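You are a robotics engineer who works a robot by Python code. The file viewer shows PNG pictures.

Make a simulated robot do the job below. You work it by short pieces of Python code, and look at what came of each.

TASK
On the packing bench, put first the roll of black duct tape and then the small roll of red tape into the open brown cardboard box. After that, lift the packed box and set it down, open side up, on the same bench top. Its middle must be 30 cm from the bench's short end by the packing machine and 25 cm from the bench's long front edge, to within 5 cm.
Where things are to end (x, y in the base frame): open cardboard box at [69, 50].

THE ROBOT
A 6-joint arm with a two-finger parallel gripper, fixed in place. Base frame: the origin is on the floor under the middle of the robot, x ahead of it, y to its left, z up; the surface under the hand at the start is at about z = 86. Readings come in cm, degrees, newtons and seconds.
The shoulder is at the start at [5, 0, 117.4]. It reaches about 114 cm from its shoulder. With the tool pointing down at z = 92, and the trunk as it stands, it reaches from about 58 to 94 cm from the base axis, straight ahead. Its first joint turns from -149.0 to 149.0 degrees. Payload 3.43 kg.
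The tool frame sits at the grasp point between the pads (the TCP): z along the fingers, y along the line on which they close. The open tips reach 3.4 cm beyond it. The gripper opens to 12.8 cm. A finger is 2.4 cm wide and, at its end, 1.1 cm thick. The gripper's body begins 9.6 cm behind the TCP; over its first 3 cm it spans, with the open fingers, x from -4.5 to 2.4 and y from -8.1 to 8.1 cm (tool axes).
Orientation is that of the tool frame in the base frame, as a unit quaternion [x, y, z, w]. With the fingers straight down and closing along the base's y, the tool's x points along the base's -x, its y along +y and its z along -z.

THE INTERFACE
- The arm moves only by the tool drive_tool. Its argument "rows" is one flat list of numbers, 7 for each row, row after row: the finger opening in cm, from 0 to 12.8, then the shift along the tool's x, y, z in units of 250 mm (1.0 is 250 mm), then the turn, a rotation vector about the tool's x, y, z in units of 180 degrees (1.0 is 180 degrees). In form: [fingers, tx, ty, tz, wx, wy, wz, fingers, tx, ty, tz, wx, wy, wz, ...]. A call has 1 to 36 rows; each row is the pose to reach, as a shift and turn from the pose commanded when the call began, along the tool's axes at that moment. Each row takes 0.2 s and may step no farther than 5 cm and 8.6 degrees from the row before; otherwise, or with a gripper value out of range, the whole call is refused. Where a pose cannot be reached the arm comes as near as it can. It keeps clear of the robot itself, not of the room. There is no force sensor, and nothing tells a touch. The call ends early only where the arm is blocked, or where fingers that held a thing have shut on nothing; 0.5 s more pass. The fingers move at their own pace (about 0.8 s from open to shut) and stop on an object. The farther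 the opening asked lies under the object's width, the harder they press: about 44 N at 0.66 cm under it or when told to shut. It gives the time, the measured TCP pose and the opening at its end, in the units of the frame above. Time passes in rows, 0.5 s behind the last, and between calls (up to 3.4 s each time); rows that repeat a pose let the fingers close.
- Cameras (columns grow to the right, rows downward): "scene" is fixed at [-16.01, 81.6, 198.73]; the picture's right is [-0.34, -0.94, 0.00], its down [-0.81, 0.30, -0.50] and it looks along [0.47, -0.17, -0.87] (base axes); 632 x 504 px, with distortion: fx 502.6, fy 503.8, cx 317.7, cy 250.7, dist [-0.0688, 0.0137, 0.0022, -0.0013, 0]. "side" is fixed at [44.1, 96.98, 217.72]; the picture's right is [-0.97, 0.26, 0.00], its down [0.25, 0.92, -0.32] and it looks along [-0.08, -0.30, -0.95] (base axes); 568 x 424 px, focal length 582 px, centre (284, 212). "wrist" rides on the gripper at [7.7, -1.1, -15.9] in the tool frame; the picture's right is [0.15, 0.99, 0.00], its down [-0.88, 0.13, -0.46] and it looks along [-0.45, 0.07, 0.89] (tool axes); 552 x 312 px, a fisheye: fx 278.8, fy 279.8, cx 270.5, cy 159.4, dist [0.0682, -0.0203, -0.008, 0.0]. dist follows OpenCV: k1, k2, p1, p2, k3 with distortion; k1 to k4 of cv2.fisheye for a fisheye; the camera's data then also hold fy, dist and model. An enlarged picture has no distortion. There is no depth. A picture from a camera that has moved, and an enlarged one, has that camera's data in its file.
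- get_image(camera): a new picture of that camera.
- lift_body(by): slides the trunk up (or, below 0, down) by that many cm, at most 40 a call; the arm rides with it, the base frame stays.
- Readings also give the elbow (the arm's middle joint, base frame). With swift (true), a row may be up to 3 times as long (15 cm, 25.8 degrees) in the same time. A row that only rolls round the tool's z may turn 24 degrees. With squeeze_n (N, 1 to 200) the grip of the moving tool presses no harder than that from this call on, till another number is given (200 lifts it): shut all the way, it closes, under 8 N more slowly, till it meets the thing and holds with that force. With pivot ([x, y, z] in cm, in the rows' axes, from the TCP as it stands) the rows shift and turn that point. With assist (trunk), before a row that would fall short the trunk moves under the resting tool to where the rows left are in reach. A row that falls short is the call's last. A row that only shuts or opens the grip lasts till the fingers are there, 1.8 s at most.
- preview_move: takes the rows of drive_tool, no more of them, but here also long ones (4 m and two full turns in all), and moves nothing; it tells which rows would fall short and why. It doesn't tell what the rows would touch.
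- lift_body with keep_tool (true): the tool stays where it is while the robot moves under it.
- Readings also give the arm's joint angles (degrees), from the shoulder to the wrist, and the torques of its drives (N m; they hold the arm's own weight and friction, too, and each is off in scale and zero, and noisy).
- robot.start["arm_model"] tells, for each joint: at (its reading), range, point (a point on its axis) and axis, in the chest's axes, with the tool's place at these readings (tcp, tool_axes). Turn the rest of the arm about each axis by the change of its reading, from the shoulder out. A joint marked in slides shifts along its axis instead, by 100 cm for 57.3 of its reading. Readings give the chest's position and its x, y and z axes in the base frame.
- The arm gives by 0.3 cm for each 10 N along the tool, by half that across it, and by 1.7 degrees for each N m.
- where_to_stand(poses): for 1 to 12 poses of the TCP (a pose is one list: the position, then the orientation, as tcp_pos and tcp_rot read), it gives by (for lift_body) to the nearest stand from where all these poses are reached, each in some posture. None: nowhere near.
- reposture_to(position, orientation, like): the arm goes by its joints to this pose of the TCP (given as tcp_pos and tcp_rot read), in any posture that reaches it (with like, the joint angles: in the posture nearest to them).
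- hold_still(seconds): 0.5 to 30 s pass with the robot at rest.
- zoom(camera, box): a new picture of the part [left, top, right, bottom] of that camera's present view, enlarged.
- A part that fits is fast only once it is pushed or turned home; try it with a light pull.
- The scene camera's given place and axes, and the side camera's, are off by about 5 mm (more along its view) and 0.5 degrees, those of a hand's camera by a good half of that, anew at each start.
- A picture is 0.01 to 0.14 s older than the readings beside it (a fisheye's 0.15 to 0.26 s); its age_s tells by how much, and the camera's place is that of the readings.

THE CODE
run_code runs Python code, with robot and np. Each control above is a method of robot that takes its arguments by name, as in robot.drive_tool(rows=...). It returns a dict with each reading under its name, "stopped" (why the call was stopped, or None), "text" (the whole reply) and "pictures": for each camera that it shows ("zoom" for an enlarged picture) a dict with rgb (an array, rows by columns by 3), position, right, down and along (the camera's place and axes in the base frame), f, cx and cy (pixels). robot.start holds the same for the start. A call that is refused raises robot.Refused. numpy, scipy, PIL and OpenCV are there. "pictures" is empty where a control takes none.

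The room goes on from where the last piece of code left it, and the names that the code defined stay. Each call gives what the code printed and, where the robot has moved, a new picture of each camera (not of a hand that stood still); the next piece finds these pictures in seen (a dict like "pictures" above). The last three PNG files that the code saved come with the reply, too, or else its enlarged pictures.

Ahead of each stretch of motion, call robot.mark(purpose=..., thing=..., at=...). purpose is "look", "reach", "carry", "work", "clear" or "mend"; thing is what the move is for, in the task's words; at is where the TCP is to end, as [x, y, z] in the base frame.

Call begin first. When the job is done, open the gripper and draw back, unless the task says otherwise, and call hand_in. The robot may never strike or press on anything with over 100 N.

Request:
begin()

```text
The code runs in /workdir/runs/start0.
t: 0.0
tcp_pos: [58.92, 57.45, 129.09]
tcp_rot: [-0.001, 1.0, 0.001, 0.0]
opening: 12.78
joint angles: [-46.8, 114.7, 0.0, 19.9, 0.0, -114.7, 46.7]
joint torques: [0.77, 21.21, -1.7, 12.3, 0.12, 0.59, -0.07]
elbow: [52.68, 50.87, 149.76]
trunk travel left (down, up): [-64.9, 6.1]
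chest position: [-0.03, 0.01, 117.41]
chest axes: [[1.0, 0.0004, 0.0001], [-0.0004, 1.0, -0.0001], [-0.0001, 0.0001, 1.0]]
at 0 s; pictures: scene, wrist, side
```

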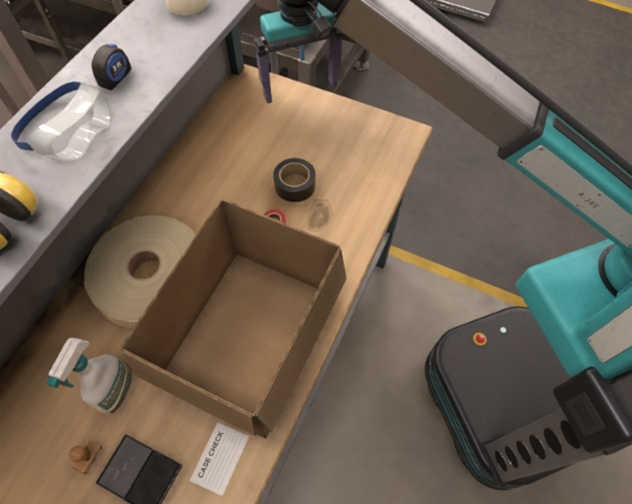

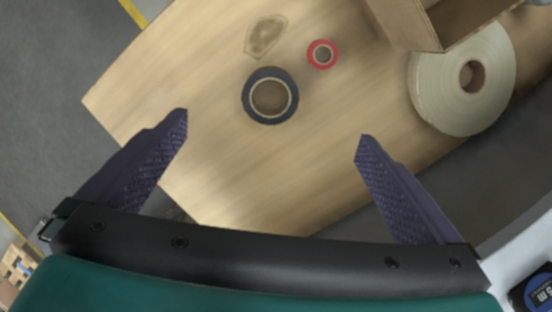

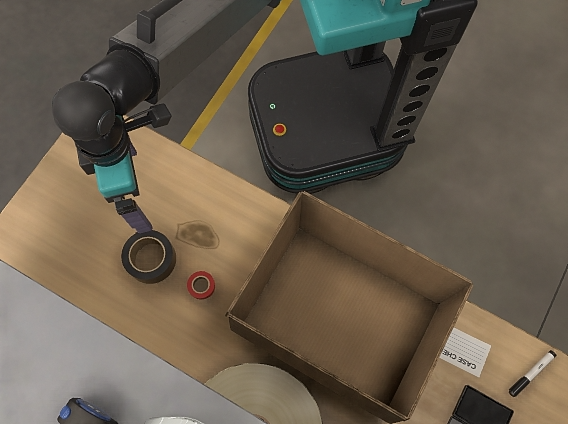

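```python
import json
s=robot.start
for k,v in s.items():
    if k!='pictures': print(k, v)
for c,p in s['pictures'].items():
    print(c,{k:(v if k!='rgb' else v.shape) for k,v in p.items()})
from PIL import Image
for c,p in s['pictures'].items():
    im=Image.fromarray(p['rgb']); im=im.resize((im.width*2,im.height*2),Image.LANCZOS); im.save(f'{c}0.png')
```

```text
stopped None
text t: 0.0
tcp_pos: [58.92, 57.45, 129.09]
tcp_rot: [-0.001, 1.0, 0.001, 0.0]
opening: 12.78
joint angles: [-46.8, 114.7, 0.0, 19.9, 0.0, -114.7, 46.7]
joint torques: [0.77, 21.21, -1.7, 12.3, 0.12, 0.59, -0.07]
elbow: [52.68, 50.87, 149.76]
trunk travel left (down, up): [-64.9, 6.1]
chest position: [-0.03, 0.01, 117.41]
chest axes: [[1.0, 0.0004, 0.0001], [-0.0004, 1.0, -0.0001], [-0.0001, 0.0001, 1.0]]
t 0.0
tcp_pos [58.92, 57.45, 129.09]
tcp_rot [-0.001, 1.0, 0.001, 0.0]
opening 12.78
joint angles [-46.8, 114.7, 0.0, 19.9, 0.0, -114.7, 46.7]
joint torques [0.77, 21.21, -1.7, 12.3, 0.12, 0.59, -0.07]
elbow [52.68, 50.87, 149.76]
trunk travel left (down, up) [-64.9, 6.1]
chest position [-0.03, 0.01, 117.41]
chest axes [[1.0, 0.0004, 0.0001], [-0.0004, 1.0, -0.0001], [-0.0001, 0.0001, 1.0]]
arm_model {'at': [-46.77, 114.75, 0.0, 19.85, -0.03, -114.73, 46.66], 'range': [[-147.0, 147.0], [38.0, 138.0], [0.0, 0.0], [0.0, 22.0], [-164.0, 164.0], [-115.0, 115.0], [-172.0, 172.0]], 'point': [[5.01, -0.01, -12.99], [5.01, -0.01, 0.01], [29.9, 26.46, 16.76], [52.7, 50.71, 32.1], [52.7, 50.71, 32.1], [58.92, 57.32, 36.29], [58.92, 57.32, 29.79]], 'axis': [[-0.0001, 0.0001, -1.0], [0.7286, -0.685, -0.0001], [0.0, 0.0, 0.0], [0.6221, 0.6616, 0.4186], [0.6221, 0.6616, 0.4186], [0.7284, -0.6851, 0.0004], [0.0005, 0.0, -1.0]], 'slides': [False, False, False, True, False, False, False], 'tcp': [58.93, 57.32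, 11.69], 'tool_axes': [[-1.0, -0.0016, -0.0005], [-0.0016, 1.0, 0.0], [0.0005, 0.0, -1.0]]}
scene {'position': array([-16.01,  81.6 , 198.73]), 'right': array([-0.3449, -0.9386,  0.    ]), 'down': array([-0.8143,  0.2992, -0.4973]), 'along': array([ 0.4668, -0.1715, -0.8676]), 'f': 502.6, 'cx': 317.7, 'cy': 250.7, 'fy': 503.8, 'dist': array([-0.0688,  0.0137,  0.0022, -0.0013,  0.    ]), 'model': 'radial', 'age_s': 0.107, 'rgb': (504, 632, 3)}
wrist {'position': array([ 51.18,  56.19, 145.03]), 'right': array([-1.479e-01,  9.890e-01,  6.000e-04]), 'down': array([0.8795, 0.1312, 0.4574]), 'along': array([ 0.4522,  0.0682, -0.8893]), 'f': 278.8, 'cx': 270.5, 'cy': 159.4, 'fy': 279.8, 'dist': array([ 0.0682, -0.0203, -0.008 ,  0.    ]), 'model': 'fisheye', 'age_s': 0.24, 'rgb': (312, 552, 3)}
side {'position': array([ 44.1 ,  96.98, 217.72]), 'right': array([-0.9656,  0.2602,  0.    ]), 'down': array([ 0.2469,  0.9163, -0.3153]), 'along': array([-0.082 , -0.3044, -0.949 ]), 'f': 582.5, 'cx': 284.0, 'cy': 212.0, 'age_s': 0.079, 'rgb': (424, 568, 3)}
at 0 s; pictures: scene0.png, wrist0.png, side0.png
```

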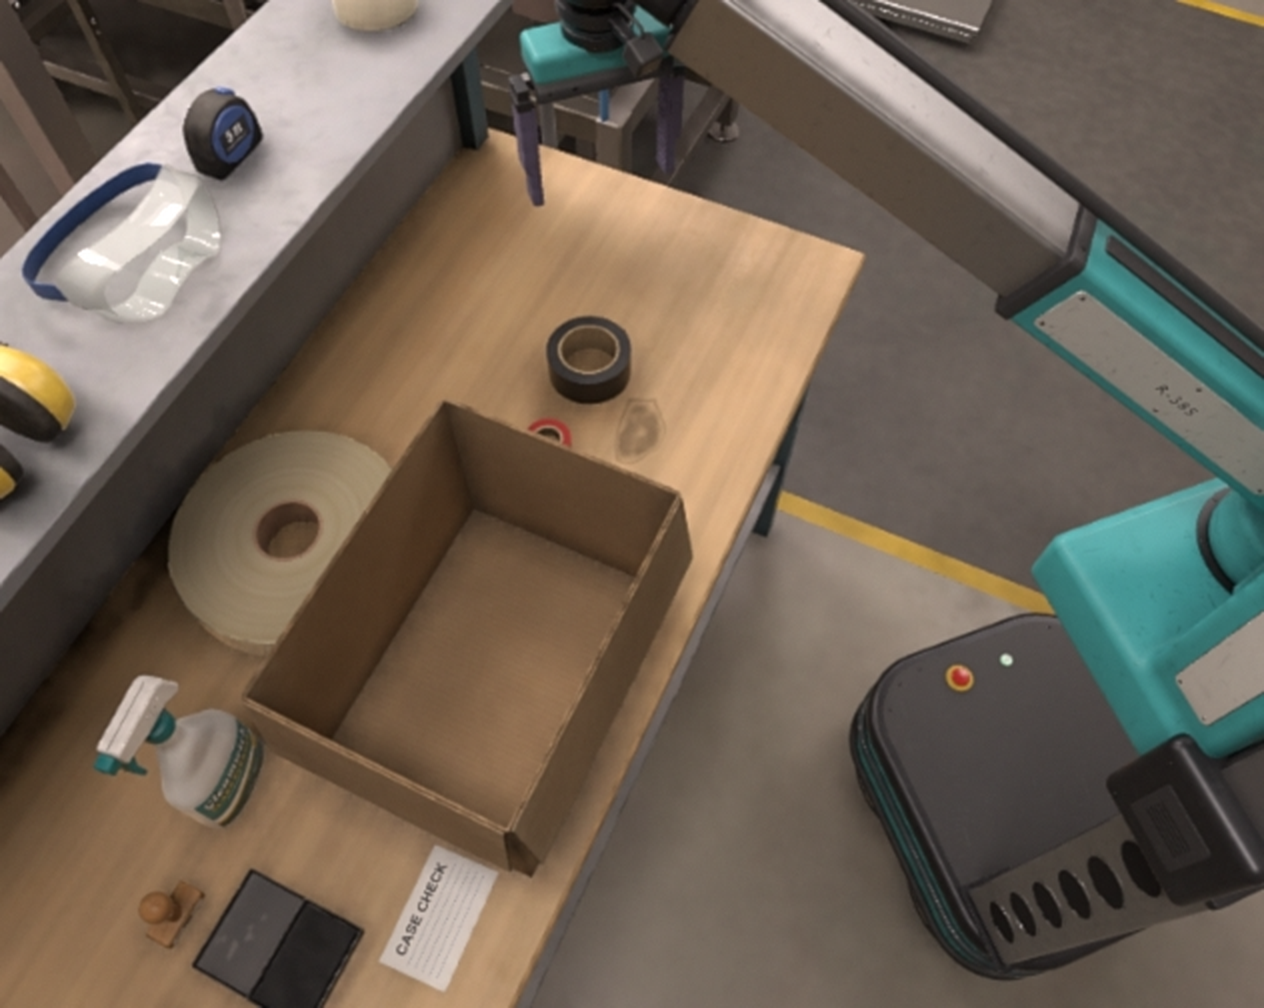

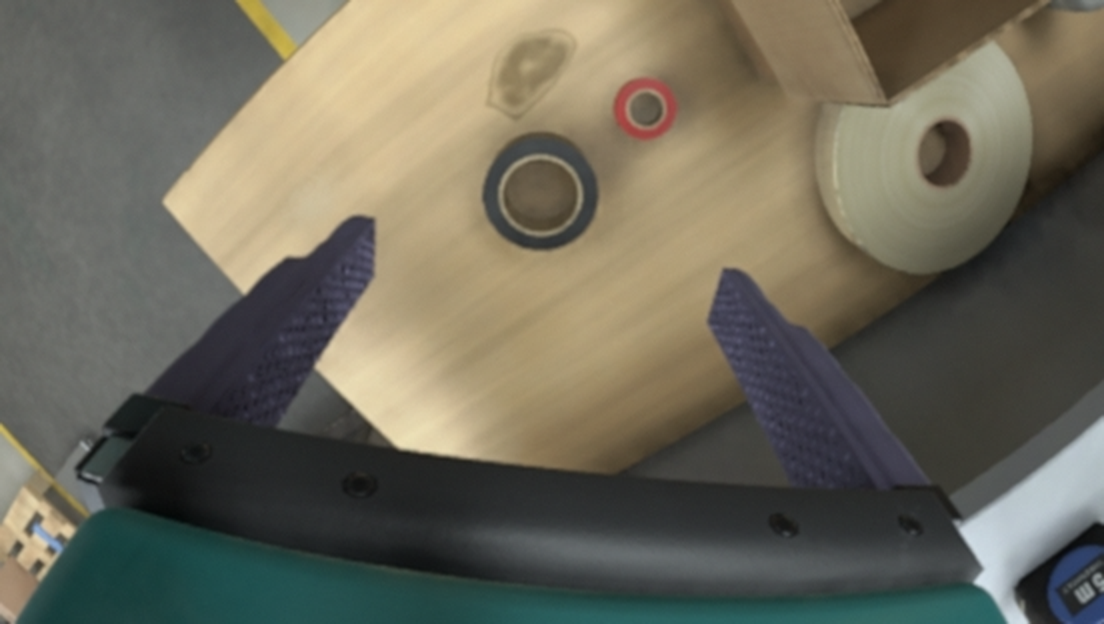

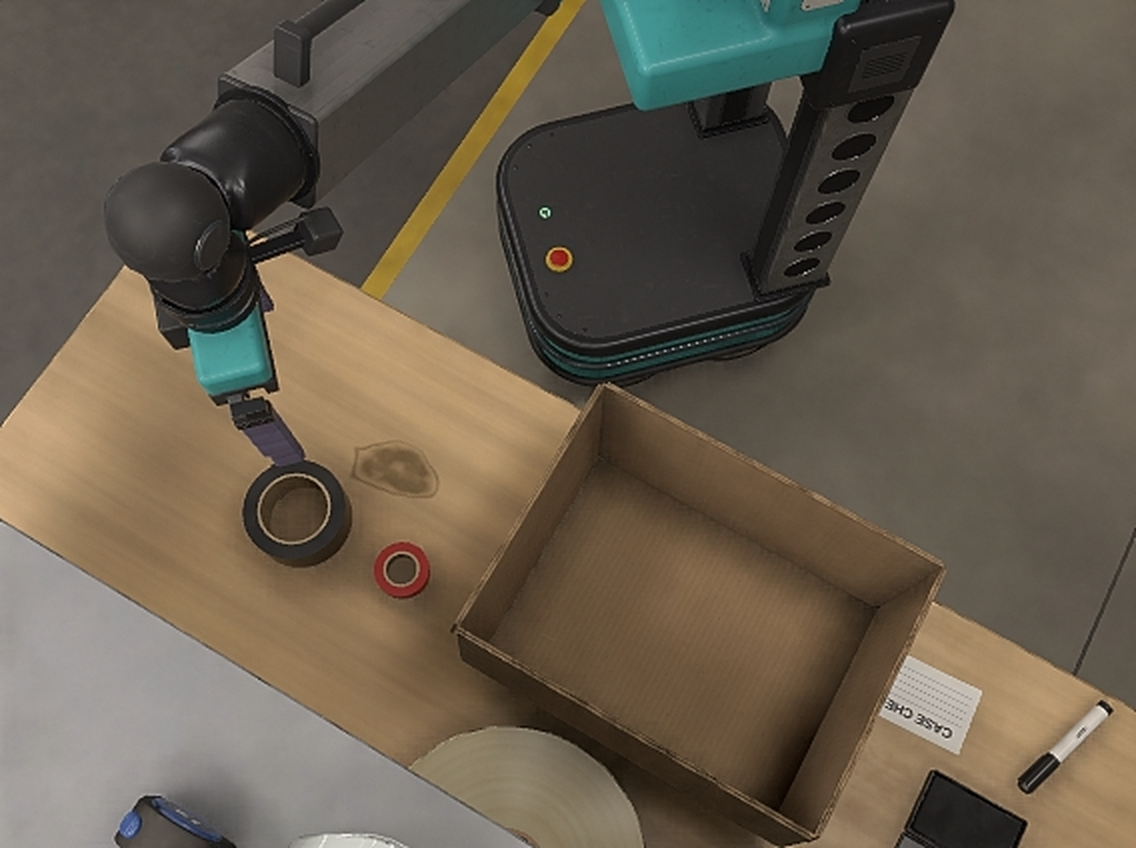

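```python
import cv2
from scipy.spatial.transform import Rotation as R
from scipy.optimize import least_squares
def Kof(p): return np.array([[p['f'],0,p['cx']],[0,p.get('fy',p['f']),p['cy']],[0,0,1.]])
def Rof(p): return np.array([p['right'],p['down'],p['along']])
def ray(p,u,v):
    K=Kof(p); pt=np.array([[[u,v]]],float)
    m=p.get('model')
    if m=='fisheye': x=cv2.fisheye.undistortPoints(pt,K,np.array(p['dist'],float))[0,0]
    elif m=='radial': x=cv2.undistortPoints(pt,K,np.array(p['dist'],float))[0,0]
    else: x=np.array([(u-K[0,2])/K[0,0],(v-K[1,2])/K[1,1]])
    d=Rof(p).T@np.array([x[0],x[1],1]); return np.array(p['position'],float),d/np.linalg.norm(d)
def atz(p,u,v,z):
    o,d=ray(p,u,v); return o+d*(z-o[2])/d[2]
def proj(p,P):
    P=np.atleast_2d(np.array(P,float)); c=(P-p['position'])@Rof(p).T; K=Kof(p); m=p.get('model')
    if m=='fisheye': uv=cv2.fisheye.projectPoints(c[None],np.zeros(3),np.zeros(3),K,np.array(p['dist'],float))[0].reshape(-1,2)
    else: uv=cv2.projectPoints(c,np.zeros(3),np.zeros(3),K,np.array(p['dist'],float) if m=='radial' else None)[0].reshape(-1,2)
    return uv
def tri(obs):
    A=np.zeros((3,3));b=np.zeros(3);rs=[]
    for p,u,v in obs:
        o,d=ray(p,u,v);M=np.eye(3)-np.outer(d,d);A+=M;b+=M@o;rs.append((o,M))
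    X=np.linalg.solve(A,b); return X.round(2),[round(float(np.linalg.norm(M@(X-o))),2) for o,M in rs]
P0=s['pictures']
Z={}
def zm(name,cam,box):
    r=robot.zoom(camera=cam,box=box); p=r['pictures']['zoom']; Z[name]=p; Image.fromarray(p['rgb']).save(name+'.png'); print(name,{k:(v if k!='rgb' else v.shape) for k,v in p.items()}); return p
zm('sd_rolls','side',[110,210,230,310]);zm('sc_rolls','scene',[240,145,350,235]);zm('wr_rolls','wrist',[220,20,360,135])
```

```text
sd_rolls {'position': array([ 44.1 ,  96.98, 217.72]), 'right': array([-0.9656,  0.2602,  0.    ]), 'down': array([ 0.2469,  0.9163, -0.3153]), 'along': array([-0.082 , -0.3044, -0.949 ]), 'f': 2469.7, 'cx': 767.4, 'cy': 8.5, 'age_s': 0.079, 'rgb': (424, 568, 3)}
sc_rolls {'position': array([-16.01,  81.6 , 198.73]), 'right': array([-0.3449, -0.9386,  0.    ]), 'down': array([-0.8143,  0.2992, -0.4973]), 'along': array([ 0.4668, -0.1715, -0.8676]), 'f': 2804.0, 'cx': 442.9, 'cy': 591.8, 'age_s': 0.107, 'rgb': (504, 632, 3)}
wr_rolls {'position': array([ 51.18,  56.19, 145.03]), 'right': array([-1.479e-01,  9.890e-01,  6.000e-04]), 'down': array([0.8795, 0.1312, 0.4574]), 'along': array([ 0.4522,  0.0682, -0.8893]), 'f': 1000.4, 'cx': 196.0, 'cy': 595.6, 'age_s': 0.24, 'rgb': (552, 552, 3)}
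at 0 s; pictures: sd_rolls.png, sc_rolls.png, wr_rolls.png
```

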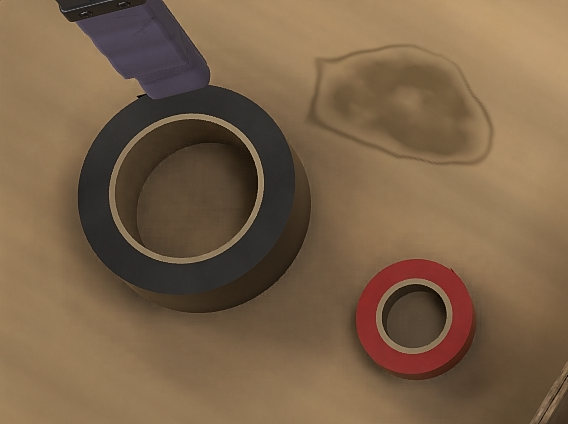

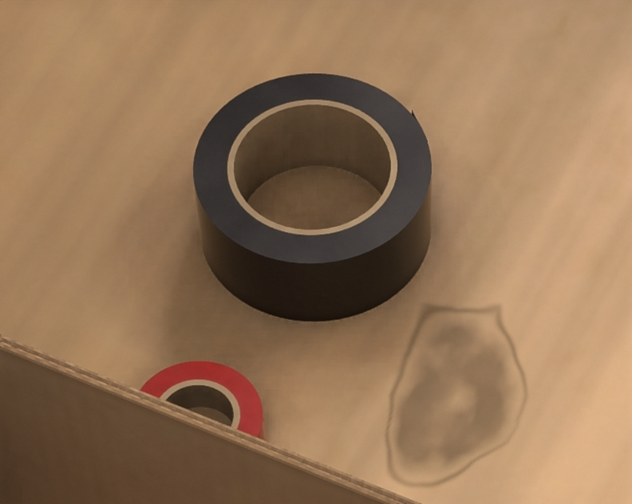

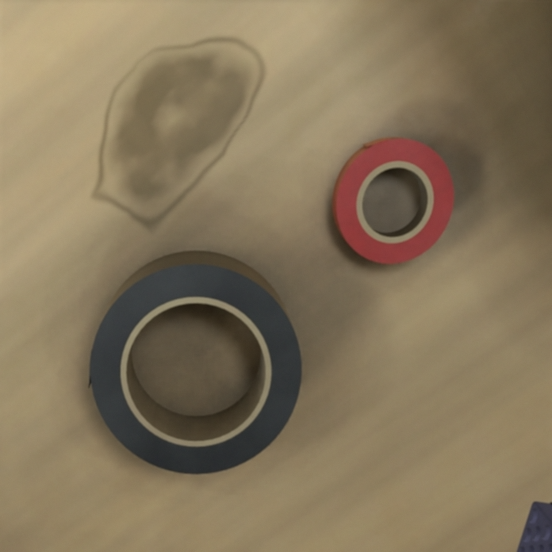

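```python
sd,sc,wr=Z['sd_rolls'],Z['sc_rolls'],Z['wr_rolls']
print('black top',tri([(sd,186.5,188.5),(sc,312.5,167),(wr,196,371.5)]))
print('red top',tri([(sd,414,316),(wr,395,201.5)]),tri([(sd,414,316),(wr,395,201.5),(sc,199,413)]))
print('stain a',tri([(sd,317,59),(sc,499,307),(wr,94,195)]))
print('stain b',tri([(sd,308,120),(sc,424,305),(wr,151,227)]))
S,C,W=P0['side'],P0['scene'],P0['wrist']
print('bench corner',tri([(C,432,127.5),(W,81.5,101)]))
for n,o in dict(A=[(S,302,191.5),(C,339.5,246)],B=[(S,227,314),(C,222.5,201.5),(W,444,52)],C=[(S,407.5,421),(C,122,349)],D=[(S,472,284),(C,256,417)]).items(): print(n,tri(o))
zm('sd_box','side',[210,180,490,424]);zm('sc_box','scene',[100,190,370,450]);zm('wr_box','wrist',[350,0,552,140])
```

```text
black top (array([64.94, 58.4 , 92.67]), [0.19, 0.16, 0.33])
red top (array([55.29, 67.36, 89.07]), [0.12, 0.12]) (array([55.3 , 67.38, 89.84]), [0.16, 0.26, 0.15])
stain a (array([57.44, 51.72, 88.07]), [0.13, 0.03, 0.15])
stain b (array([58.61, 55.04, 88.25]), [0.14, 0.13, 0.26])
bench corner (array([71.69, 13.08, 87.55]), [0.28, 0.28])
A (array([ 30.45,  59.82, 111.5 ]), [0.05, 0.05])
B (array([ 49.74,  79.07, 110.89]), [0.31, 0.13, 0.24])
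C (array([ 24.19, 104.95, 110.95]), [0.02, 0.02])
D (array([  4.52,  85.33, 110.05]), [0.03, 0.03])
sd_box {'position': array([ 44.1 ,  96.98, 217.72]), 'right': array([-0.9656,  0.2602,  0.    ]), 'down': array([ 0.2469,  0.9163, -0.3153]), 'along': array([-0.082 , -0.3044, -0.949 ]), 'f': 1012.2, 'cx': 169.3, 'cy': 55.6, 'age_s': 0.079, 'rgb': (424, 568, 3)}
sc_box {'position': array([-16.01,  81.6 , 198.73]), 'right': array([-0.3449, -0.9386,  0.    ]), 'down': array([-0.8143,  0.2992, -0.4973]), 'along': array([ 0.4668, -0.1715, -0.8676]), 'f': 960.0, 'cx': 477.3, 'cy': 117.5, 'age_s': 0.107, 'rgb': (504, 632, 3)}
wr_box {'position': array([ 51.18,  56.19, 145.03]), 'right': array([-1.479e-01,  9.890e-01,  6.000e-04]), 'down': array([0.8795, 0.1312, 0.4574]), 'along': array([ 0.4522,  0.0682, -0.8893]), 'f': 369.7, 'cx': -108.1, 'cy': 475.1, 'age_s': 0.24, 'rgb': (552, 552, 3)}
at 0 s; pictures: sd_box.png, sc_box.png, wr_box.png
```

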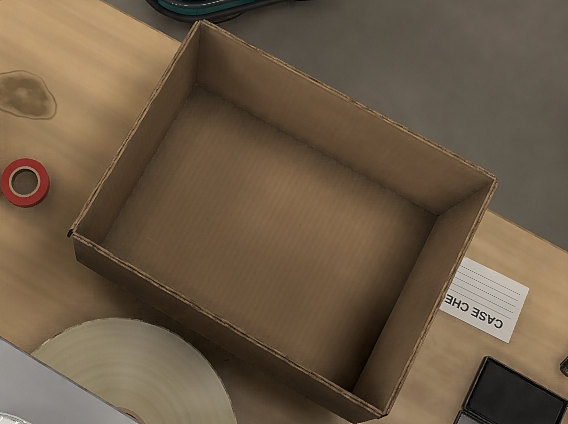

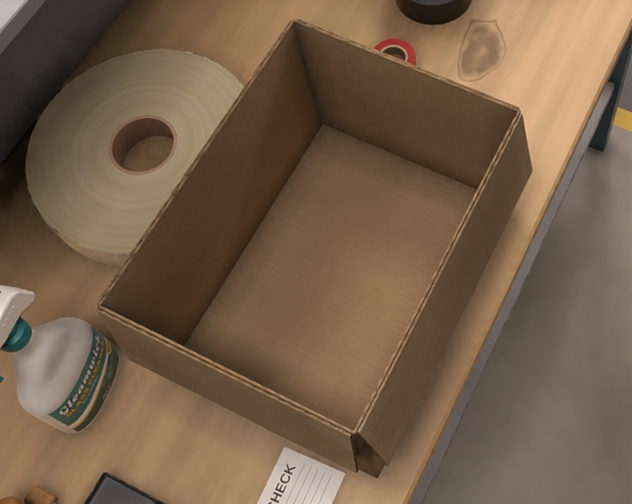

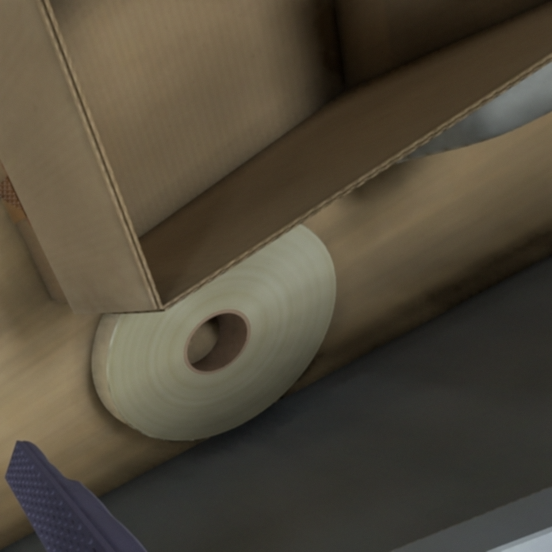

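```python
zm('sc_D','scene',[205,370,305,450]);zm('sd_B','side',[195,280,285,350]);zm('sc_A','scene',[285,215,385,315])
```

```text
sc_D {'position': array([-16.01,  81.6 , 198.73]), 'right': array([-0.3449, -0.9386,  0.    ]), 'down': array([-0.8143,  0.2992, -0.4973]), 'along': array([ 0.4668, -0.1715, -0.8676]), 'f': 3104.1, 'cx': 706.8, 'cy': -736.9, 'age_s': 0.107, 'rgb': (504, 632, 3)}
sd_B {'position': array([ 44.1 ,  96.98, 217.72]), 'right': array([-0.9656,  0.2602,  0.    ]), 'down': array([ 0.2469,  0.9163, -0.3153]), 'along': array([-0.082 , -0.3044, -0.949 ]), 'f': 3528.1, 'cx': 550.5, 'cy': -411.9, 'age_s': 0.079, 'rgb': (424, 568, 3)}
sc_A {'position': array([-16.01,  81.6 , 198.73]), 'right': array([-0.3449, -0.9386,  0.    ]), 'down': array([-0.8143,  0.2992, -0.4973]), 'along': array([ 0.4668, -0.1715, -0.8676]), 'f': 2535.4, 'cx': 228.2, 'cy': 180.0, 'age_s': 0.107, 'rgb': (504, 632, 3)}
at 0 s; pictures: sc_D.png, sd_B.png, sc_A.png
```

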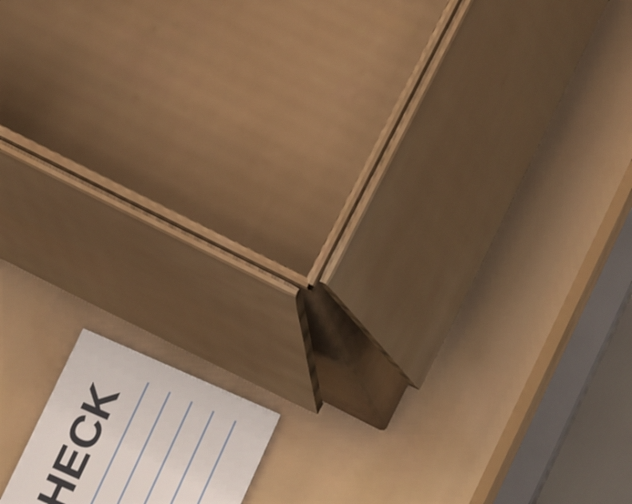

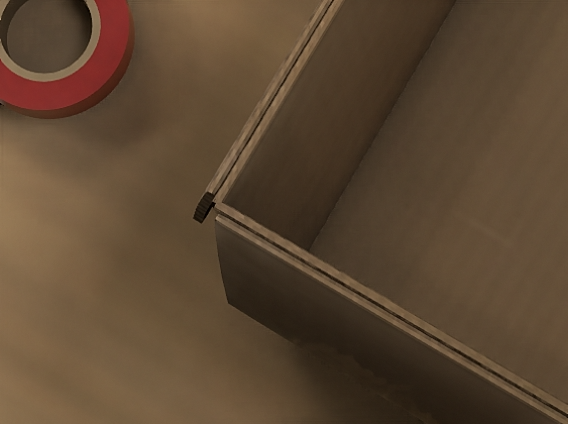

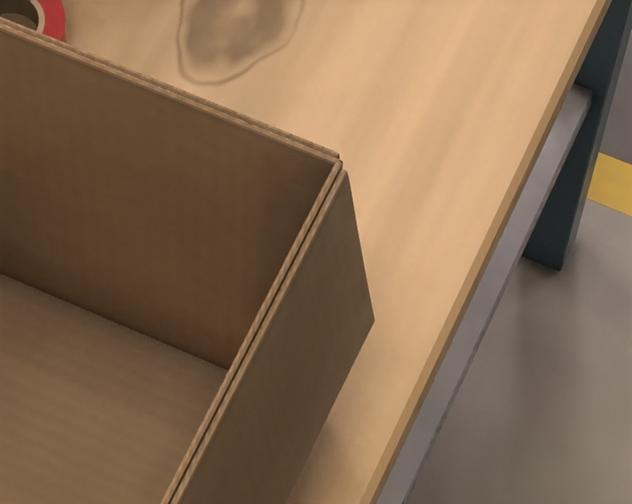

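```python
zm('sd_A','side',[260,170,350,240]);zm('sd_D','side',[420,255,510,325]);zm('sd_C','side',[360,354,450,424])
```

```text
sd_A {'position': array([ 44.1 ,  96.98, 217.72]), 'right': array([-0.9656,  0.2602,  0.    ]), 'down': array([ 0.2469,  0.9163, -0.3153]), 'along': array([-0.082 , -0.3044, -0.949 ]), 'f': 3528.1, 'cx': 156.8, 'cy': 254.4, 'age_s': 0.079, 'rgb': (424, 568, 3)}
sd_D {'position': array([ 44.1 ,  96.98, 217.72]), 'right': array([-0.9656,  0.2602,  0.    ]), 'down': array([ 0.2469,  0.9163, -0.3153]), 'along': array([-0.082 , -0.3044, -0.949 ]), 'f': 3528.1, 'cx': -812.3, 'cy': -260.5, 'age_s': 0.079, 'rgb': (424, 568, 3)}
sd_C {'position': array([ 44.1 ,  96.98, 217.72]), 'right': array([-0.9656,  0.2602,  0.    ]), 'down': array([ 0.2469,  0.9163, -0.3153]), 'along': array([-0.082 , -0.3044, -0.949 ]), 'f': 3528.1, 'cx': -448.9, 'cy': -860.1, 'age_s': 0.079, 'rgb': (424, 568, 3)}
at 0 s; pictures: sd_A.png, sd_D.png, sd_C.png
```

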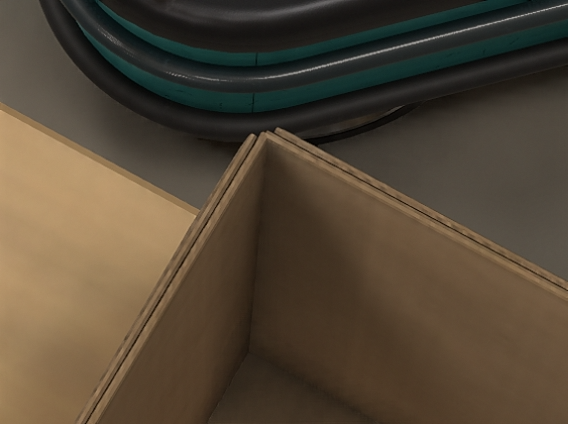

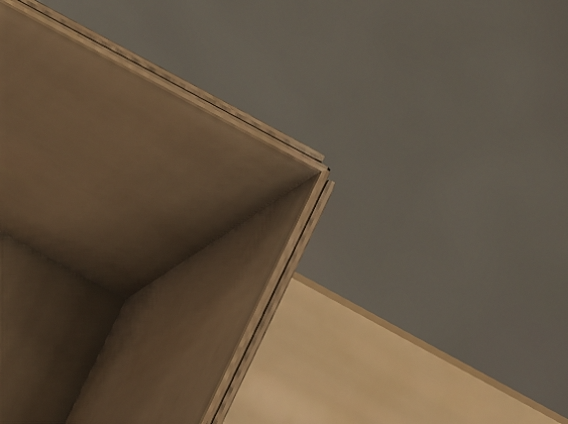

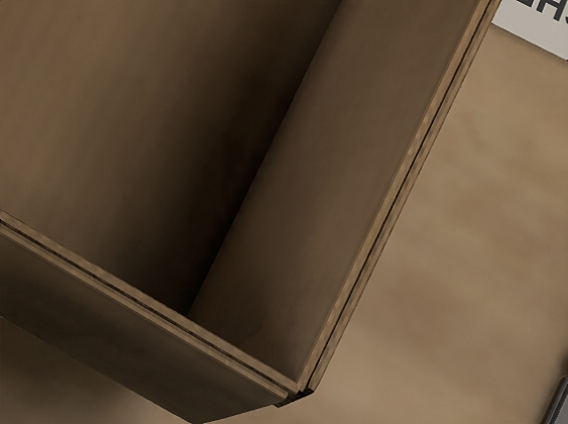

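```python
zm('sc_B','scene',[180,185,280,265]);zm('sc_C','scene',[95,315,195,395]);zm('wr_B','wrist',[360,0,470,90])
```

```text
sc_B {'position': array([-16.01,  81.6 , 198.73]), 'right': array([-0.3449, -0.9386,  0.    ]), 'down': array([-0.8143,  0.2992, -0.4973]), 'along': array([ 0.4668, -0.1715, -0.8676]), 'f': 3150.8, 'cx': 868.3, 'cy': 414.3, 'age_s': 0.107, 'rgb': (504, 632, 3)}
sc_C {'position': array([-16.01,  81.6 , 198.73]), 'right': array([-0.3449, -0.9386,  0.    ]), 'down': array([-0.8143,  0.2992, -0.4973]), 'along': array([ 0.4668, -0.1715, -0.8676]), 'f': 3084.0, 'cx': 1387.6, 'cy': -393.3, 'age_s': 0.107, 'rgb': (504, 632, 3)}
wr_B {'position': array([ 51.18,  56.19, 145.03]), 'right': array([-1.479e-01,  9.890e-01,  6.000e-04]), 'down': array([0.8795, 0.1312, 0.4574]), 'along': array([ 0.4522,  0.0682, -0.8893]), 'f': 898.6, 'cx': -302.1, 'cy': 732.2, 'age_s': 0.24, 'rgb': (552, 552, 3)}
at 0 s; pictures: sc_B.png, sc_C.png, wr_B.png
```

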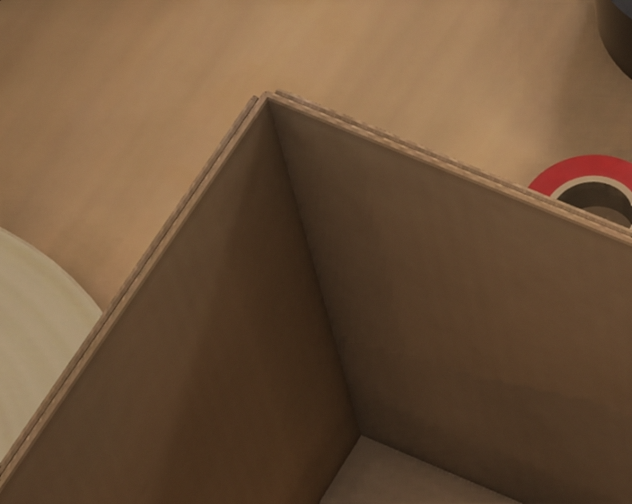

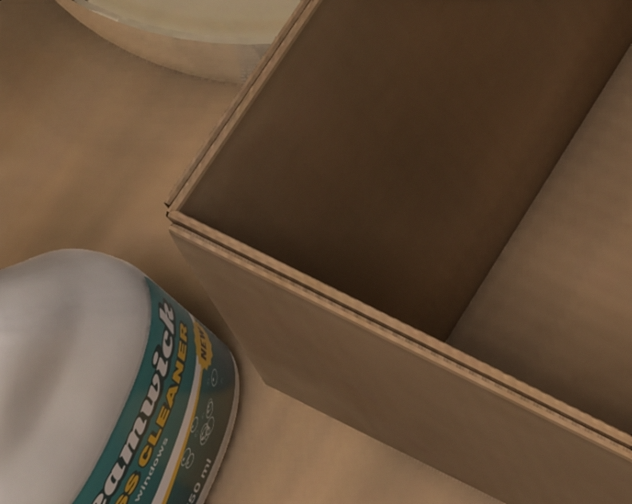

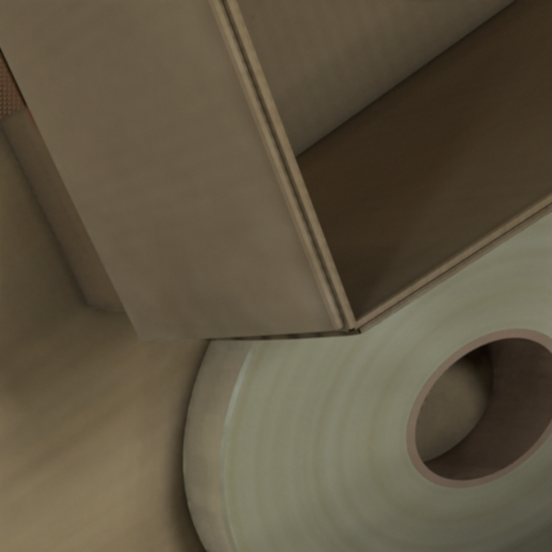

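```python
zm('sc_F','scene',[235,15,355,115]);zm('sc_K','scene',[380,95,470,165]);zm('wr_K','wrist',[60,60,200,160])
q=R.from_quat(s['tcp_rot']);t=np.array(s['tcp_pos'])
for y in (6.39,-6.39):
    P=t+q.apply([0,y,3.4]); print(P,proj(Z['sc_F'],P),proj(Z['sd_rolls'],P),proj(Z['wr_K'],P),proj(W,P))
```

```text
sc_F {'position': array([-16.01,  81.6 , 198.73]), 'right': array([-0.3449, -0.9386,  0.    ]), 'down': array([-0.8143,  0.2992, -0.4973]), 'along': array([ 0.4668, -0.1715, -0.8676]), 'f': 2449.0, 'cx': 427.9, 'cy': 1168.6, 'age_s': 0.107, 'rgb': (504, 632, 3)}
sc_K {'position': array([-16.01,  81.6 , 198.73]), 'right': array([-0.3449, -0.9386,  0.    ]), 'down': array([-0.8143,  0.2992, -0.4973]), 'along': array([ 0.4668, -0.1715, -0.8676]), 'f': 3446.6, 'cx': -429.3, 'cy': 1088.3, 'age_s': 0.107, 'rgb': (504, 632, 3)}
wr_K {'position': array([ 51.18,  56.19, 145.03]), 'right': array([-1.479e-01,  9.890e-01,  6.000e-04]), 'down': array([0.8795, 0.1312, 0.4574]), 'along': array([ 0.4522,  0.0682, -0.8893]), 'f': 802.3, 'cx': 758.3, 'cy': 453.1, 'age_s': 0.24, 'rgb': (552, 552, 3)}
[ 58.90721323  63.84677443 125.70278677] [[206.23210934 443.85101189]] [[178.98273635  67.77927327]] [[1001.14141685  413.76413646]] [[352.86362577 146.01074762]]
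[ 58.93277317  51.06682555 125.67722683] [[494.34133717 368.84122706]] [[ 119.33289564 -223.07860698]] [[513.07911736 346.52144631]] [[187.68355899 123.2769947 ]]
at 0 s; pictures: sc_F.png, sc_K.png, wr_K.png
```

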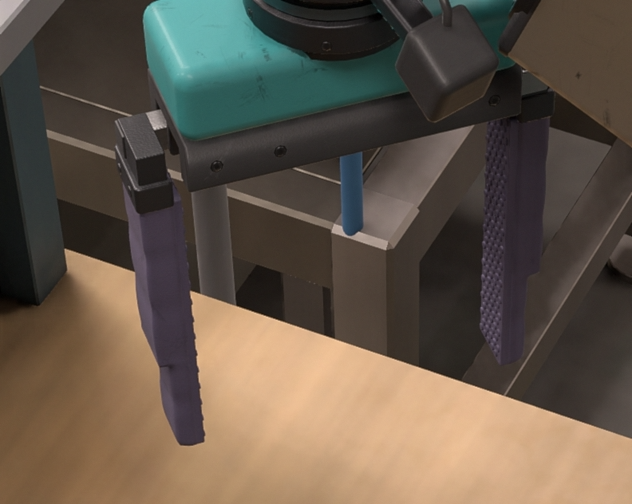

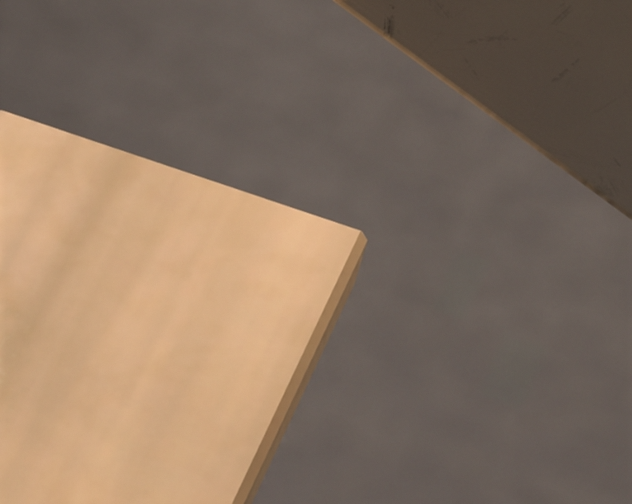

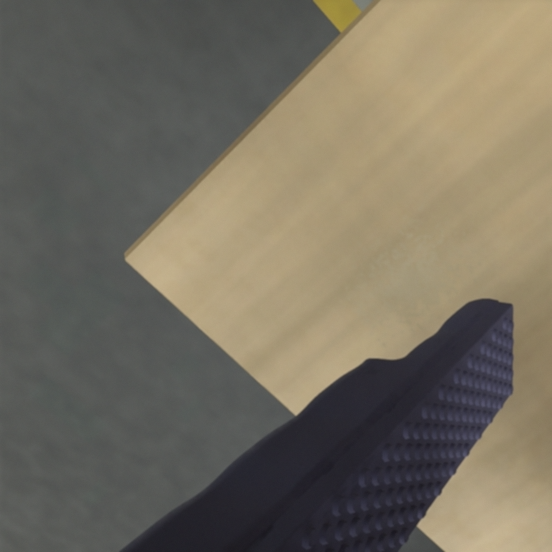

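```python
def camof(n): return {'sd':'side','sc':'scene','wr':'wrist'}[n[:2]]
Z['sd_0'],Z['sc_0'],Z['wr_0']=S,C,W
def corr(p,d):
    q=dict(p); Rm=Rof(p); q['position']=np.array(p['position'])+Rm.T@d[:3]
    Rn=R.from_rotvec(np.radians(d[3:])).as_matrix()@Rm; q['right'],q['down'],q['along']=Rn; return q
obs=dict(
 black=[('sd_rolls',186.5,188.5),('sc_rolls',312.5,167),('wr_rolls',196,371.5)],
 red=[('sd_rolls',414,316),('wr_rolls',395,201.5)],
 sa=[('sd_rolls',317,59),('sc_rolls',499,307),('wr_rolls',94,195)],
 sb=[('sd_rolls',308,120),('sc_rolls',424,305),('wr_rolls',151,227)],
 K=[('sc_K',360,230),('wr_K',126,260)],
 A=[('sd_A',267,139),('sc_A',335,163)],
 B=[('sd_B',223,203),('sc_B',268,98),('wr_B',356,320)],
 C=[('sd_C',297,382),('sc_C',177,211)],
 D=[('sd_D',320,172),('sc_D',308,279)],
 Ab=[('sd_A',248,351)],
 Bb=[('sc_B',361,434)],
 Db=[('sd_D',124,299)],
)
names=['black','red','sa','sb','K','A','B','C','D']
X0=np.array([tri([(Z[n],u,v) for n,u,v in obs[k]])[0] for k in names])
tipL=t+q.apply([0,6.39,3.4]);tipR=t+q.apply([0,-6.39,3.4])
known=[('sc_F',tipR,492,348),('wr_K',tipR,512.5,348),('sc_F',tipL+[-1.0,0,0],203,441),('sd_rolls',tipL+[0,1.1,0],180,92)]
cams=['side','scene','wrist']
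def res(x):
    D={c:x[6*i:6*i+6] for i,c in enumerate(cams)}; zt,zb=x[18:20]; X=dict(zip(names,x[20:].reshape(-1,3))); r=[]
    for c in cams:
        k=0.6 if c=='wrist' else 1
        r+=list(D[c]/(k*np.array([.35,.35,.6,.35,.35,.35])))
    def e(n,P,u,v,sg): return list((proj(corr(Z[n],D[camof(n)]),P)[0]-[u,v])/sg)
    for k in names:
        for n,u,v in obs[k]: r+=e(n,X[k],u,v,1.5)
    for k in 'ABD':
        n,u,v=obs[k+'b'][0]; r+=e(n,[X[k][0],X[k][1],zt+.5],u,v,3)
    for n,P,u,v in known: r+=e(n,P,u,v,4)
    for k in ('sa','sb','K'): r.append((X[k][2]-zt)/.03)
    for k in 'ABCD': r.append((X[k][2]-zb)/.03)
    r.append((X['red'][2]-zt-1.9)/.4)
    return np.array(r)
sol=least_squares(res,np.r_[np.zeros(18),87,110,X0.ravel()])
x=sol.x;cov=np.linalg.inv(sol.jac.T@sol.jac);sdv=np.sqrt(np.diag(cov))
np.set_printoptions(precision=2,suppress=True,linewidth=150)
print(sol.cost,x[:18].reshape(3,6),x[18:20],sdv[18:20]);print(sol.fun)
DC={c:x[6*i:6*i+6] for i,c in enumerate(cams)};X=dict(zip(names,x[20:].reshape(-1,3)));zt,zb=x[18:20]
for k,e_ in zip(names,sdv[20:].reshape(-1,3)): print(k,X[k],e_)
for a,b in ('AB','BC','CD','DA'): d=X[b]-X[a];print(a,b,np.linalg.norm(d),np.degrees(np.arctan2(d[1],d[0])))
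def cz(n): return corr(Z[n],DC[camof(n)])
print('black dia',np.linalg.norm(atz(cz('wr_rolls'),90.5,370,X['black'][2])-atz(cz('wr_rolls'),301,370,X['black'][2])),'inner',np.linalg.norm(atz(cz('wr_rolls'),127,370,X['black'][2])-atz(cz('wr_rolls'),265,370,X['black'][2])))
print('red dia',np.linalg.norm(atz(cz('sd_rolls'),356,316,X['red'][2])-atz(cz('sd_rolls'),472.5,316,X['red'][2])))
```

```text
6.862326229631817 [[-0.04  0.05 -0.33 -0.01 -0.17  0.03]
 [ 0.01 -0.13  0.43  0.42 -0.17  0.29]
 [-0.   -0.07  0.08 -0.01  0.15  0.05]] [ 86.39 110.37] [0.39 0.26]
[-0.13  0.14 -0.55 -0.03 -0.47  0.1   0.04 -0.37  0.72  1.2  -0.48  0.83 -0.02 -0.34  0.23 -0.03  0.73  0.23  0.16 -0.33 -0.03  0.24  0.11  0.46
 -0.15  0.01  0.04 -0.13 -0.06  0.3  -0.12 -0.03 -0.34 -0.23 -0.43  0.53  1.    0.91  0.28  0.64 -0.3  -0.3  -0.23 -0.53  0.21  0.37  0.09 -0.23
 -0.03 -0.22 -0.56 -0.17 -0.23 -0.41 -0.42 -0.03 -0.02  0.44  0.25  0.05 -0.12 -0.51 -0.14 -0.66 -0.11 -0.19  0.83 -0.47 -0.18  0.26  0.54  0.22
  1.3  -0.36 -0.03  0.13  0.02  0.22 -0.08  0.02 -0.04  0.15 -0.13 -0.05]
black [65.07 58.15 91.06] [0.18 0.13 0.39]
red [55.21 67.32 88.27] [0.16 0.13 0.43]
sa [57.45 51.34 86.39] [0.16 0.14 0.39]
sb [58.68 54.68 86.39] [0.16 0.13 0.39]
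K [72.05 12.41 86.38] [0.25 0.32 0.39]
A [ 30.06  59.78 110.37] [0.14 0.13 0.26]
B [ 49.29  79.06 110.36] [0.13 0.12 0.26]
C [ 23.65 104.61 110.37] [0.19 0.22 0.26]
D [  4.4   85.35 110.36] [0.22 0.19 0.26]
A B 27.235473544087935 45.0741922940825
B C 36.2034384644012 135.10382979370587
C D 27.235347285237296 -134.96929893320694
D A 36.22411161284801 -44.89640121074827
black dia 11.419758415549348 inner 7.486579145928786
red dia 6.188740886704248
at 0 s; pictures: none, as the robot has not moved
```

```python
K=X['K']
f1=atz(cz('sc_D'),468,503,zt);f2=atz(cz('sc_A'),358,503,zt);f3=atz(cz('sd_D'),553,423,zt)
e1=atz(cz('sc_F'),65,248,zt);e2=atz(cz('sc_F'),631,439,zt)
for n,P in dict(f1=f1,f2=f2,f3=f3,e1=e1,e2=e2).items(): d=P-K;print(n,P,np.linalg.norm(d),np.degrees(np.arctan2(d[1],d[0])))
U=(f1-K);U[2]=0;U/=np.linalg.norm(U);V=np.array([U[1],-U[0],0])
def uv(P): P=np.array(P,float); d=P[:2]-K[:2]; return np.array([d@U[:2],d@V[:2]]+list(P[2:]))
print('target',K+30*U+25*V, uv([69,50]))
for k in names: print(k,uv(X[k]))
print('post foot',uv(atz(cz('sc_F'),38,305,zt)),uv(atz(cz('sc_F'),67,270,zt)))
# shelf front edge
for z in range(115,150,3):
    print(z,uv(atz(cz('sd_0'),0,260,z)),uv(atz(cz('sd_0'),268,424,z)),uv(atz(cz('sc_0'),0,292,z)),uv(atz(cz('sc_0'),248,0,z)))
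print('big roll',uv(tri([(cz('sc_box'),143,145),(cz('wr_box'),217,341)])[0]))
print('flap',uv(tri([(cz('sc_C'),267,385),(cz('sd_C'),277,406)])[0]),uv(tri([(cz('wr_B'),139,340),(cz('sd_B'),194,219)])[0]))
zm('sc_top','scene',[100,0,500,260]);zm('sd_hand','side',[30,50,230,250]);zm('sc_left','scene',[0,200,260,480])
```

```text
f1 [ 0.95 83.4  86.39] 100.46504477225682 135.04631493564577
f2 [24.84 59.57 86.39] 66.72506598479288 135.03202874604204
f3 [-9.41 93.79 86.39] 115.14276553395052 135.02675130162768
e1 [117.69  58.    86.39] 64.50989299062005 44.96796670981003
e2 [88.75 29.19 86.39] 23.672908289626495 45.13956937288644
target [68.48 51.3  86.38] [28.71 24.44]
black [37.25 27.44 91.06]
red [50.71 26.96 88.27]
sa [37.84 17.23 86.39]
sb [39.32 20.47 86.39]
K [ 0.    0.   86.38]
A [ 63.18   3.85 110.37]
B [ 63.19  31.09 110.36]
C [ 99.4   31.05 110.37]
D [ 99.4    3.82 110.36]
post foot [ 5.42 63.46 86.39] [ 1.71 63.36 86.39]
115 [ 22.75  44.   115.  ] [ 78.96  43.94 115.  ] [101.03  56.09 115.  ] [  5.21  56.43 115.  ]
118 [ 24.4   43.89 118.  ] [ 78.98  43.83 118.  ] [101.38  53.6  118.  ] [  9.01  53.93 118.  ]
121 [ 26.05  43.79 121.  ] [ 79.    43.73 121.  ] [101.74  51.11 121.  ] [ 12.81  51.43 121.  ]
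124 [ 27.71  43.68 124.  ] [ 79.01  43.62 124.  ] [102.09  48.62 124.  ] [ 16.62  48.93 124.  ]
127 [ 29.36  43.57 127.  ] [ 79.03  43.51 127.  ] [102.45  46.13 127.  ] [ 20.42  46.43 127.  ]
130 [ 31.02  43.46 130.  ] [ 79.05  43.4  130.  ] [102.8   43.64 130.  ] [ 24.22  43.92 130.  ]
133 [ 32.67  43.35 133.  ] [ 79.07  43.3  133.  ] [103.16  41.15 133.  ] [ 28.02  41.42 133.  ]
136 [ 34.33  43.24 136.  ] [ 79.08  43.19 136.  ] [103.51  38.67 136.  ] [ 31.82  38.92 136.  ]
139 [ 35.98  43.13 139.  ] [ 79.1   43.08 139.  ] [103.87  36.18 139.  ] [ 35.62  36.42 139.  ]
142 [ 37.64  43.02 142.  ] [ 79.12  42.98 142.  ] [104.22  33.69 142.  ] [ 39.42  33.92 142.  ]
145 [ 39.29  42.91 145.  ] [ 79.14  42.87 145.  ] [104.58  31.2  145.  ] [ 43.22  31.41 145.  ]
148 [ 40.95  42.8  148.  ] [ 79.16  42.76 148.  ] [104.93  28.71 148.  ] [ 47.02  28.91 148.  ]
big roll [77.39 48.23 91.29]
flap [101.4   30.98  98.3 ] [60.77 31.03 98.24]
sc_top {'position': array([-16.01,  81.6 , 198.73]), 'right': array([-0.34, -0.94,  0.  ]), 'down': array([-0.81,  0.3 , -0.5 ]), 'along': array([ 0.47, -0.17, -0.87]), 'f': 770.7, 'cx': 343.6, 'cy': 406.9, 'age_s': 0.107, 'rgb': (504, 632, 3)}
sd_hand {'position': array([ 44.1 ,  96.98, 217.72]), 'right': array([-0.97,  0.26,  0.  ]), 'down': array([ 0.25,  0.92, -0.32]), 'along': array([-0.08, -0.3 , -0.95]), 'f': 1234.8, 'cx': 602.1, 'cy': 343.4, 'age_s': 0.079, 'rgb': (424, 568, 3)}
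sc_left {'position': array([-16.01,  81.6 , 198.73]), 'right': array([-0.34, -0.94,  0.  ]), 'down': array([-0.81,  0.3 , -0.5 ]), 'along': array([ 0.47, -0.17, -0.87]), 'f': 877.9, 'cx': 581.0, 'cy': 91.4, 'age_s': 0.107, 'rgb': (504, 632, 3)}
at 0 s; pictures: sc_top.png, sd_hand.png, sc_left.png
```

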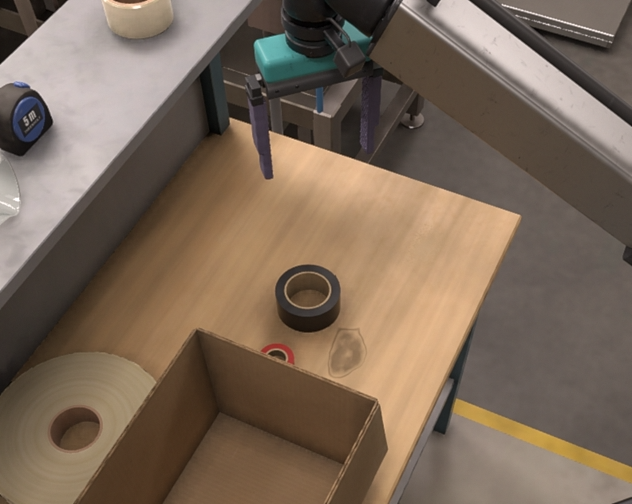

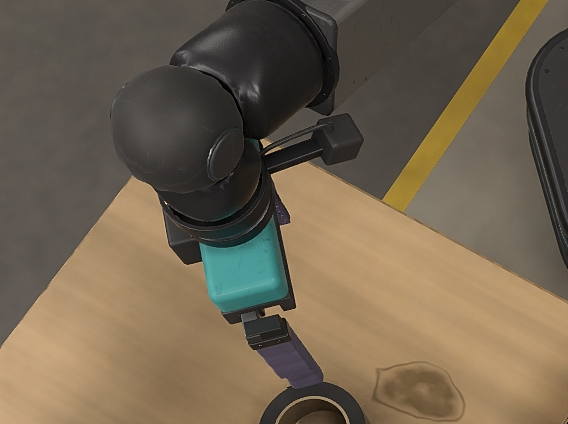

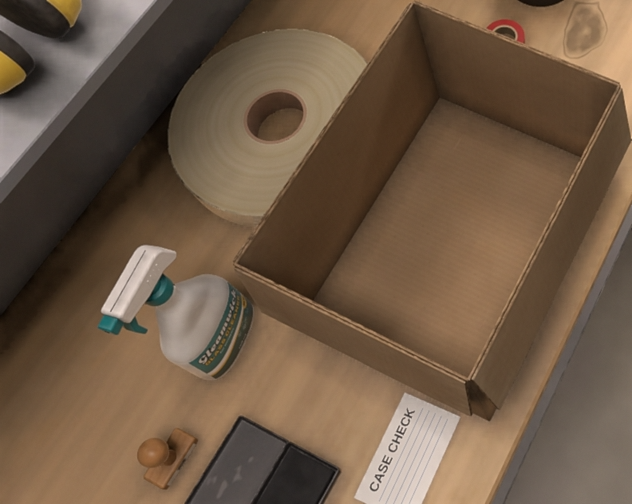

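```python
zm('sd_boom','side',[40,0,300,190]);zm('sc_boom','scene',[290,0,632,270]);zm('sc_boom2','scene',[250,0,400,100])
```

```text
sd_boom {'position': array([ 44.1 ,  96.98, 217.72]), 'right': array([-0.97,  0.26,  0.  ]), 'down': array([ 0.25,  0.92, -0.32]), 'along': array([-0.08, -0.3 , -0.95]), 'f': 1272.5, 'cx': 533.0, 'cy': 463.1, 'age_s': 0.079, 'rgb': (424, 568, 3)}
sc_boom {'position': array([-16.01,  81.6 , 198.73]), 'right': array([-0.34, -0.94,  0.  ]), 'down': array([-0.81,  0.3 , -0.5 ]), 'along': array([ 0.47, -0.17, -0.87]), 'f': 887.5, 'cx': 49.5, 'cy': 467.1, 'age_s': 0.107, 'rgb': (504, 632, 3)}
sc_boom2 {'position': array([-16.01,  81.6 , 198.73]), 'right': array([-0.34, -0.94,  0.  ]), 'down': array([-0.81,  0.3 , -0.5 ]), 'along': array([ 0.47, -0.17, -0.87]), 'f': 2074.0, 'cx': 284.1, 'cy': 1092.7, 'age_s': 0.107, 'rgb': (504, 632, 3)}
at 0 s; pictures: sd_boom.png, sc_boom.png, sc_boom2.png
```

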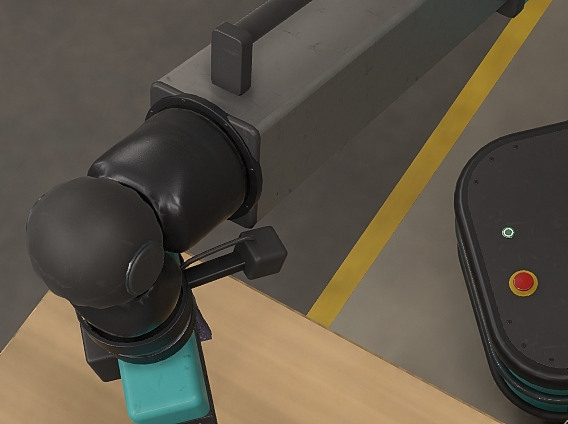

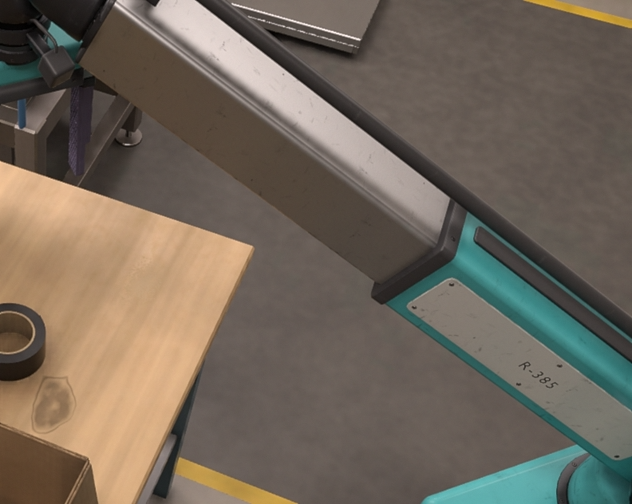

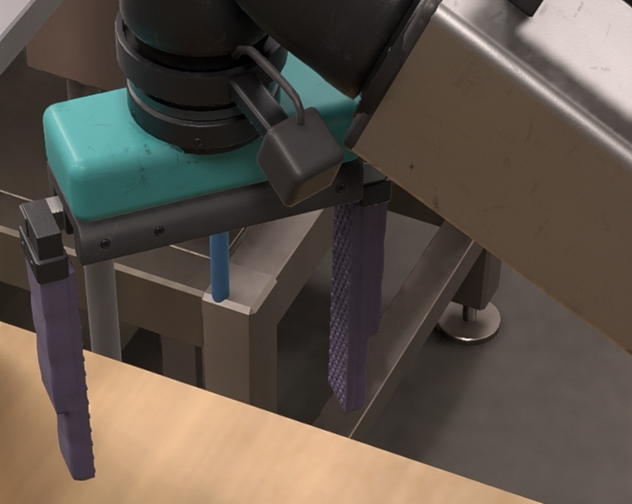

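```python
a=np.array([0.6221,0.6616,0.4186]);l=np.array([-0.7286,0.685,0]);n_=np.cross(a,l);Wc=np.array([58.92,57.4,153.7])
def bf(P): return np.array([a,l,n_])@(np.array(P)-Wc)
for nm,o in dict(endlow=[(cz('sd_boom'),254,226),(cz('sc_boom2'),348,147)],endup=[(cz('sd_boom'),259,133),(cz('sc_boom2'),441,0)],collar=[(cz('sd_boom'),513,17),(cz('sc_boom'),373,297)]).items():
    P,e=tri(o);print(nm,P,e,bf(P))
P,e=tri([(cz('sd_boom'),260,252),(cz('sc_boom2'),300,157)]);print('cam',q.inv().apply(P-t),e)
for nm,c,u,v,px in [('ball','sd_boom',95,242,135),('cam','sd_boom',260,252,45),('fore','sd_boom',195,175,130)]:
    print(nm,px/1272.5*(Wc-S['position'])@S['along'])
print(proj(cz('sd_boom'),Wc))
```

```text
endlow [ 50.7   54.32 146.22] [0.05, 0.05] [-10.28   3.88  -3.5 ]
endup [ 48.64  51.97 152.8 ] [0.19, 0.19] [-10.36   3.77   3.79]
collar [ 27.79  30.99 129.9 ] [0.0, 0.0] [-46.8    4.59  -4.63]
cam [  8.23  -1.1  -17.21] [0.08, 0.08]
ball 7.594786184675835
cam 2.531595394891945
fore 7.31349780746562
[[ 94.43 242.18]]
at 0 s; pictures: none, as the robot has not moved
```

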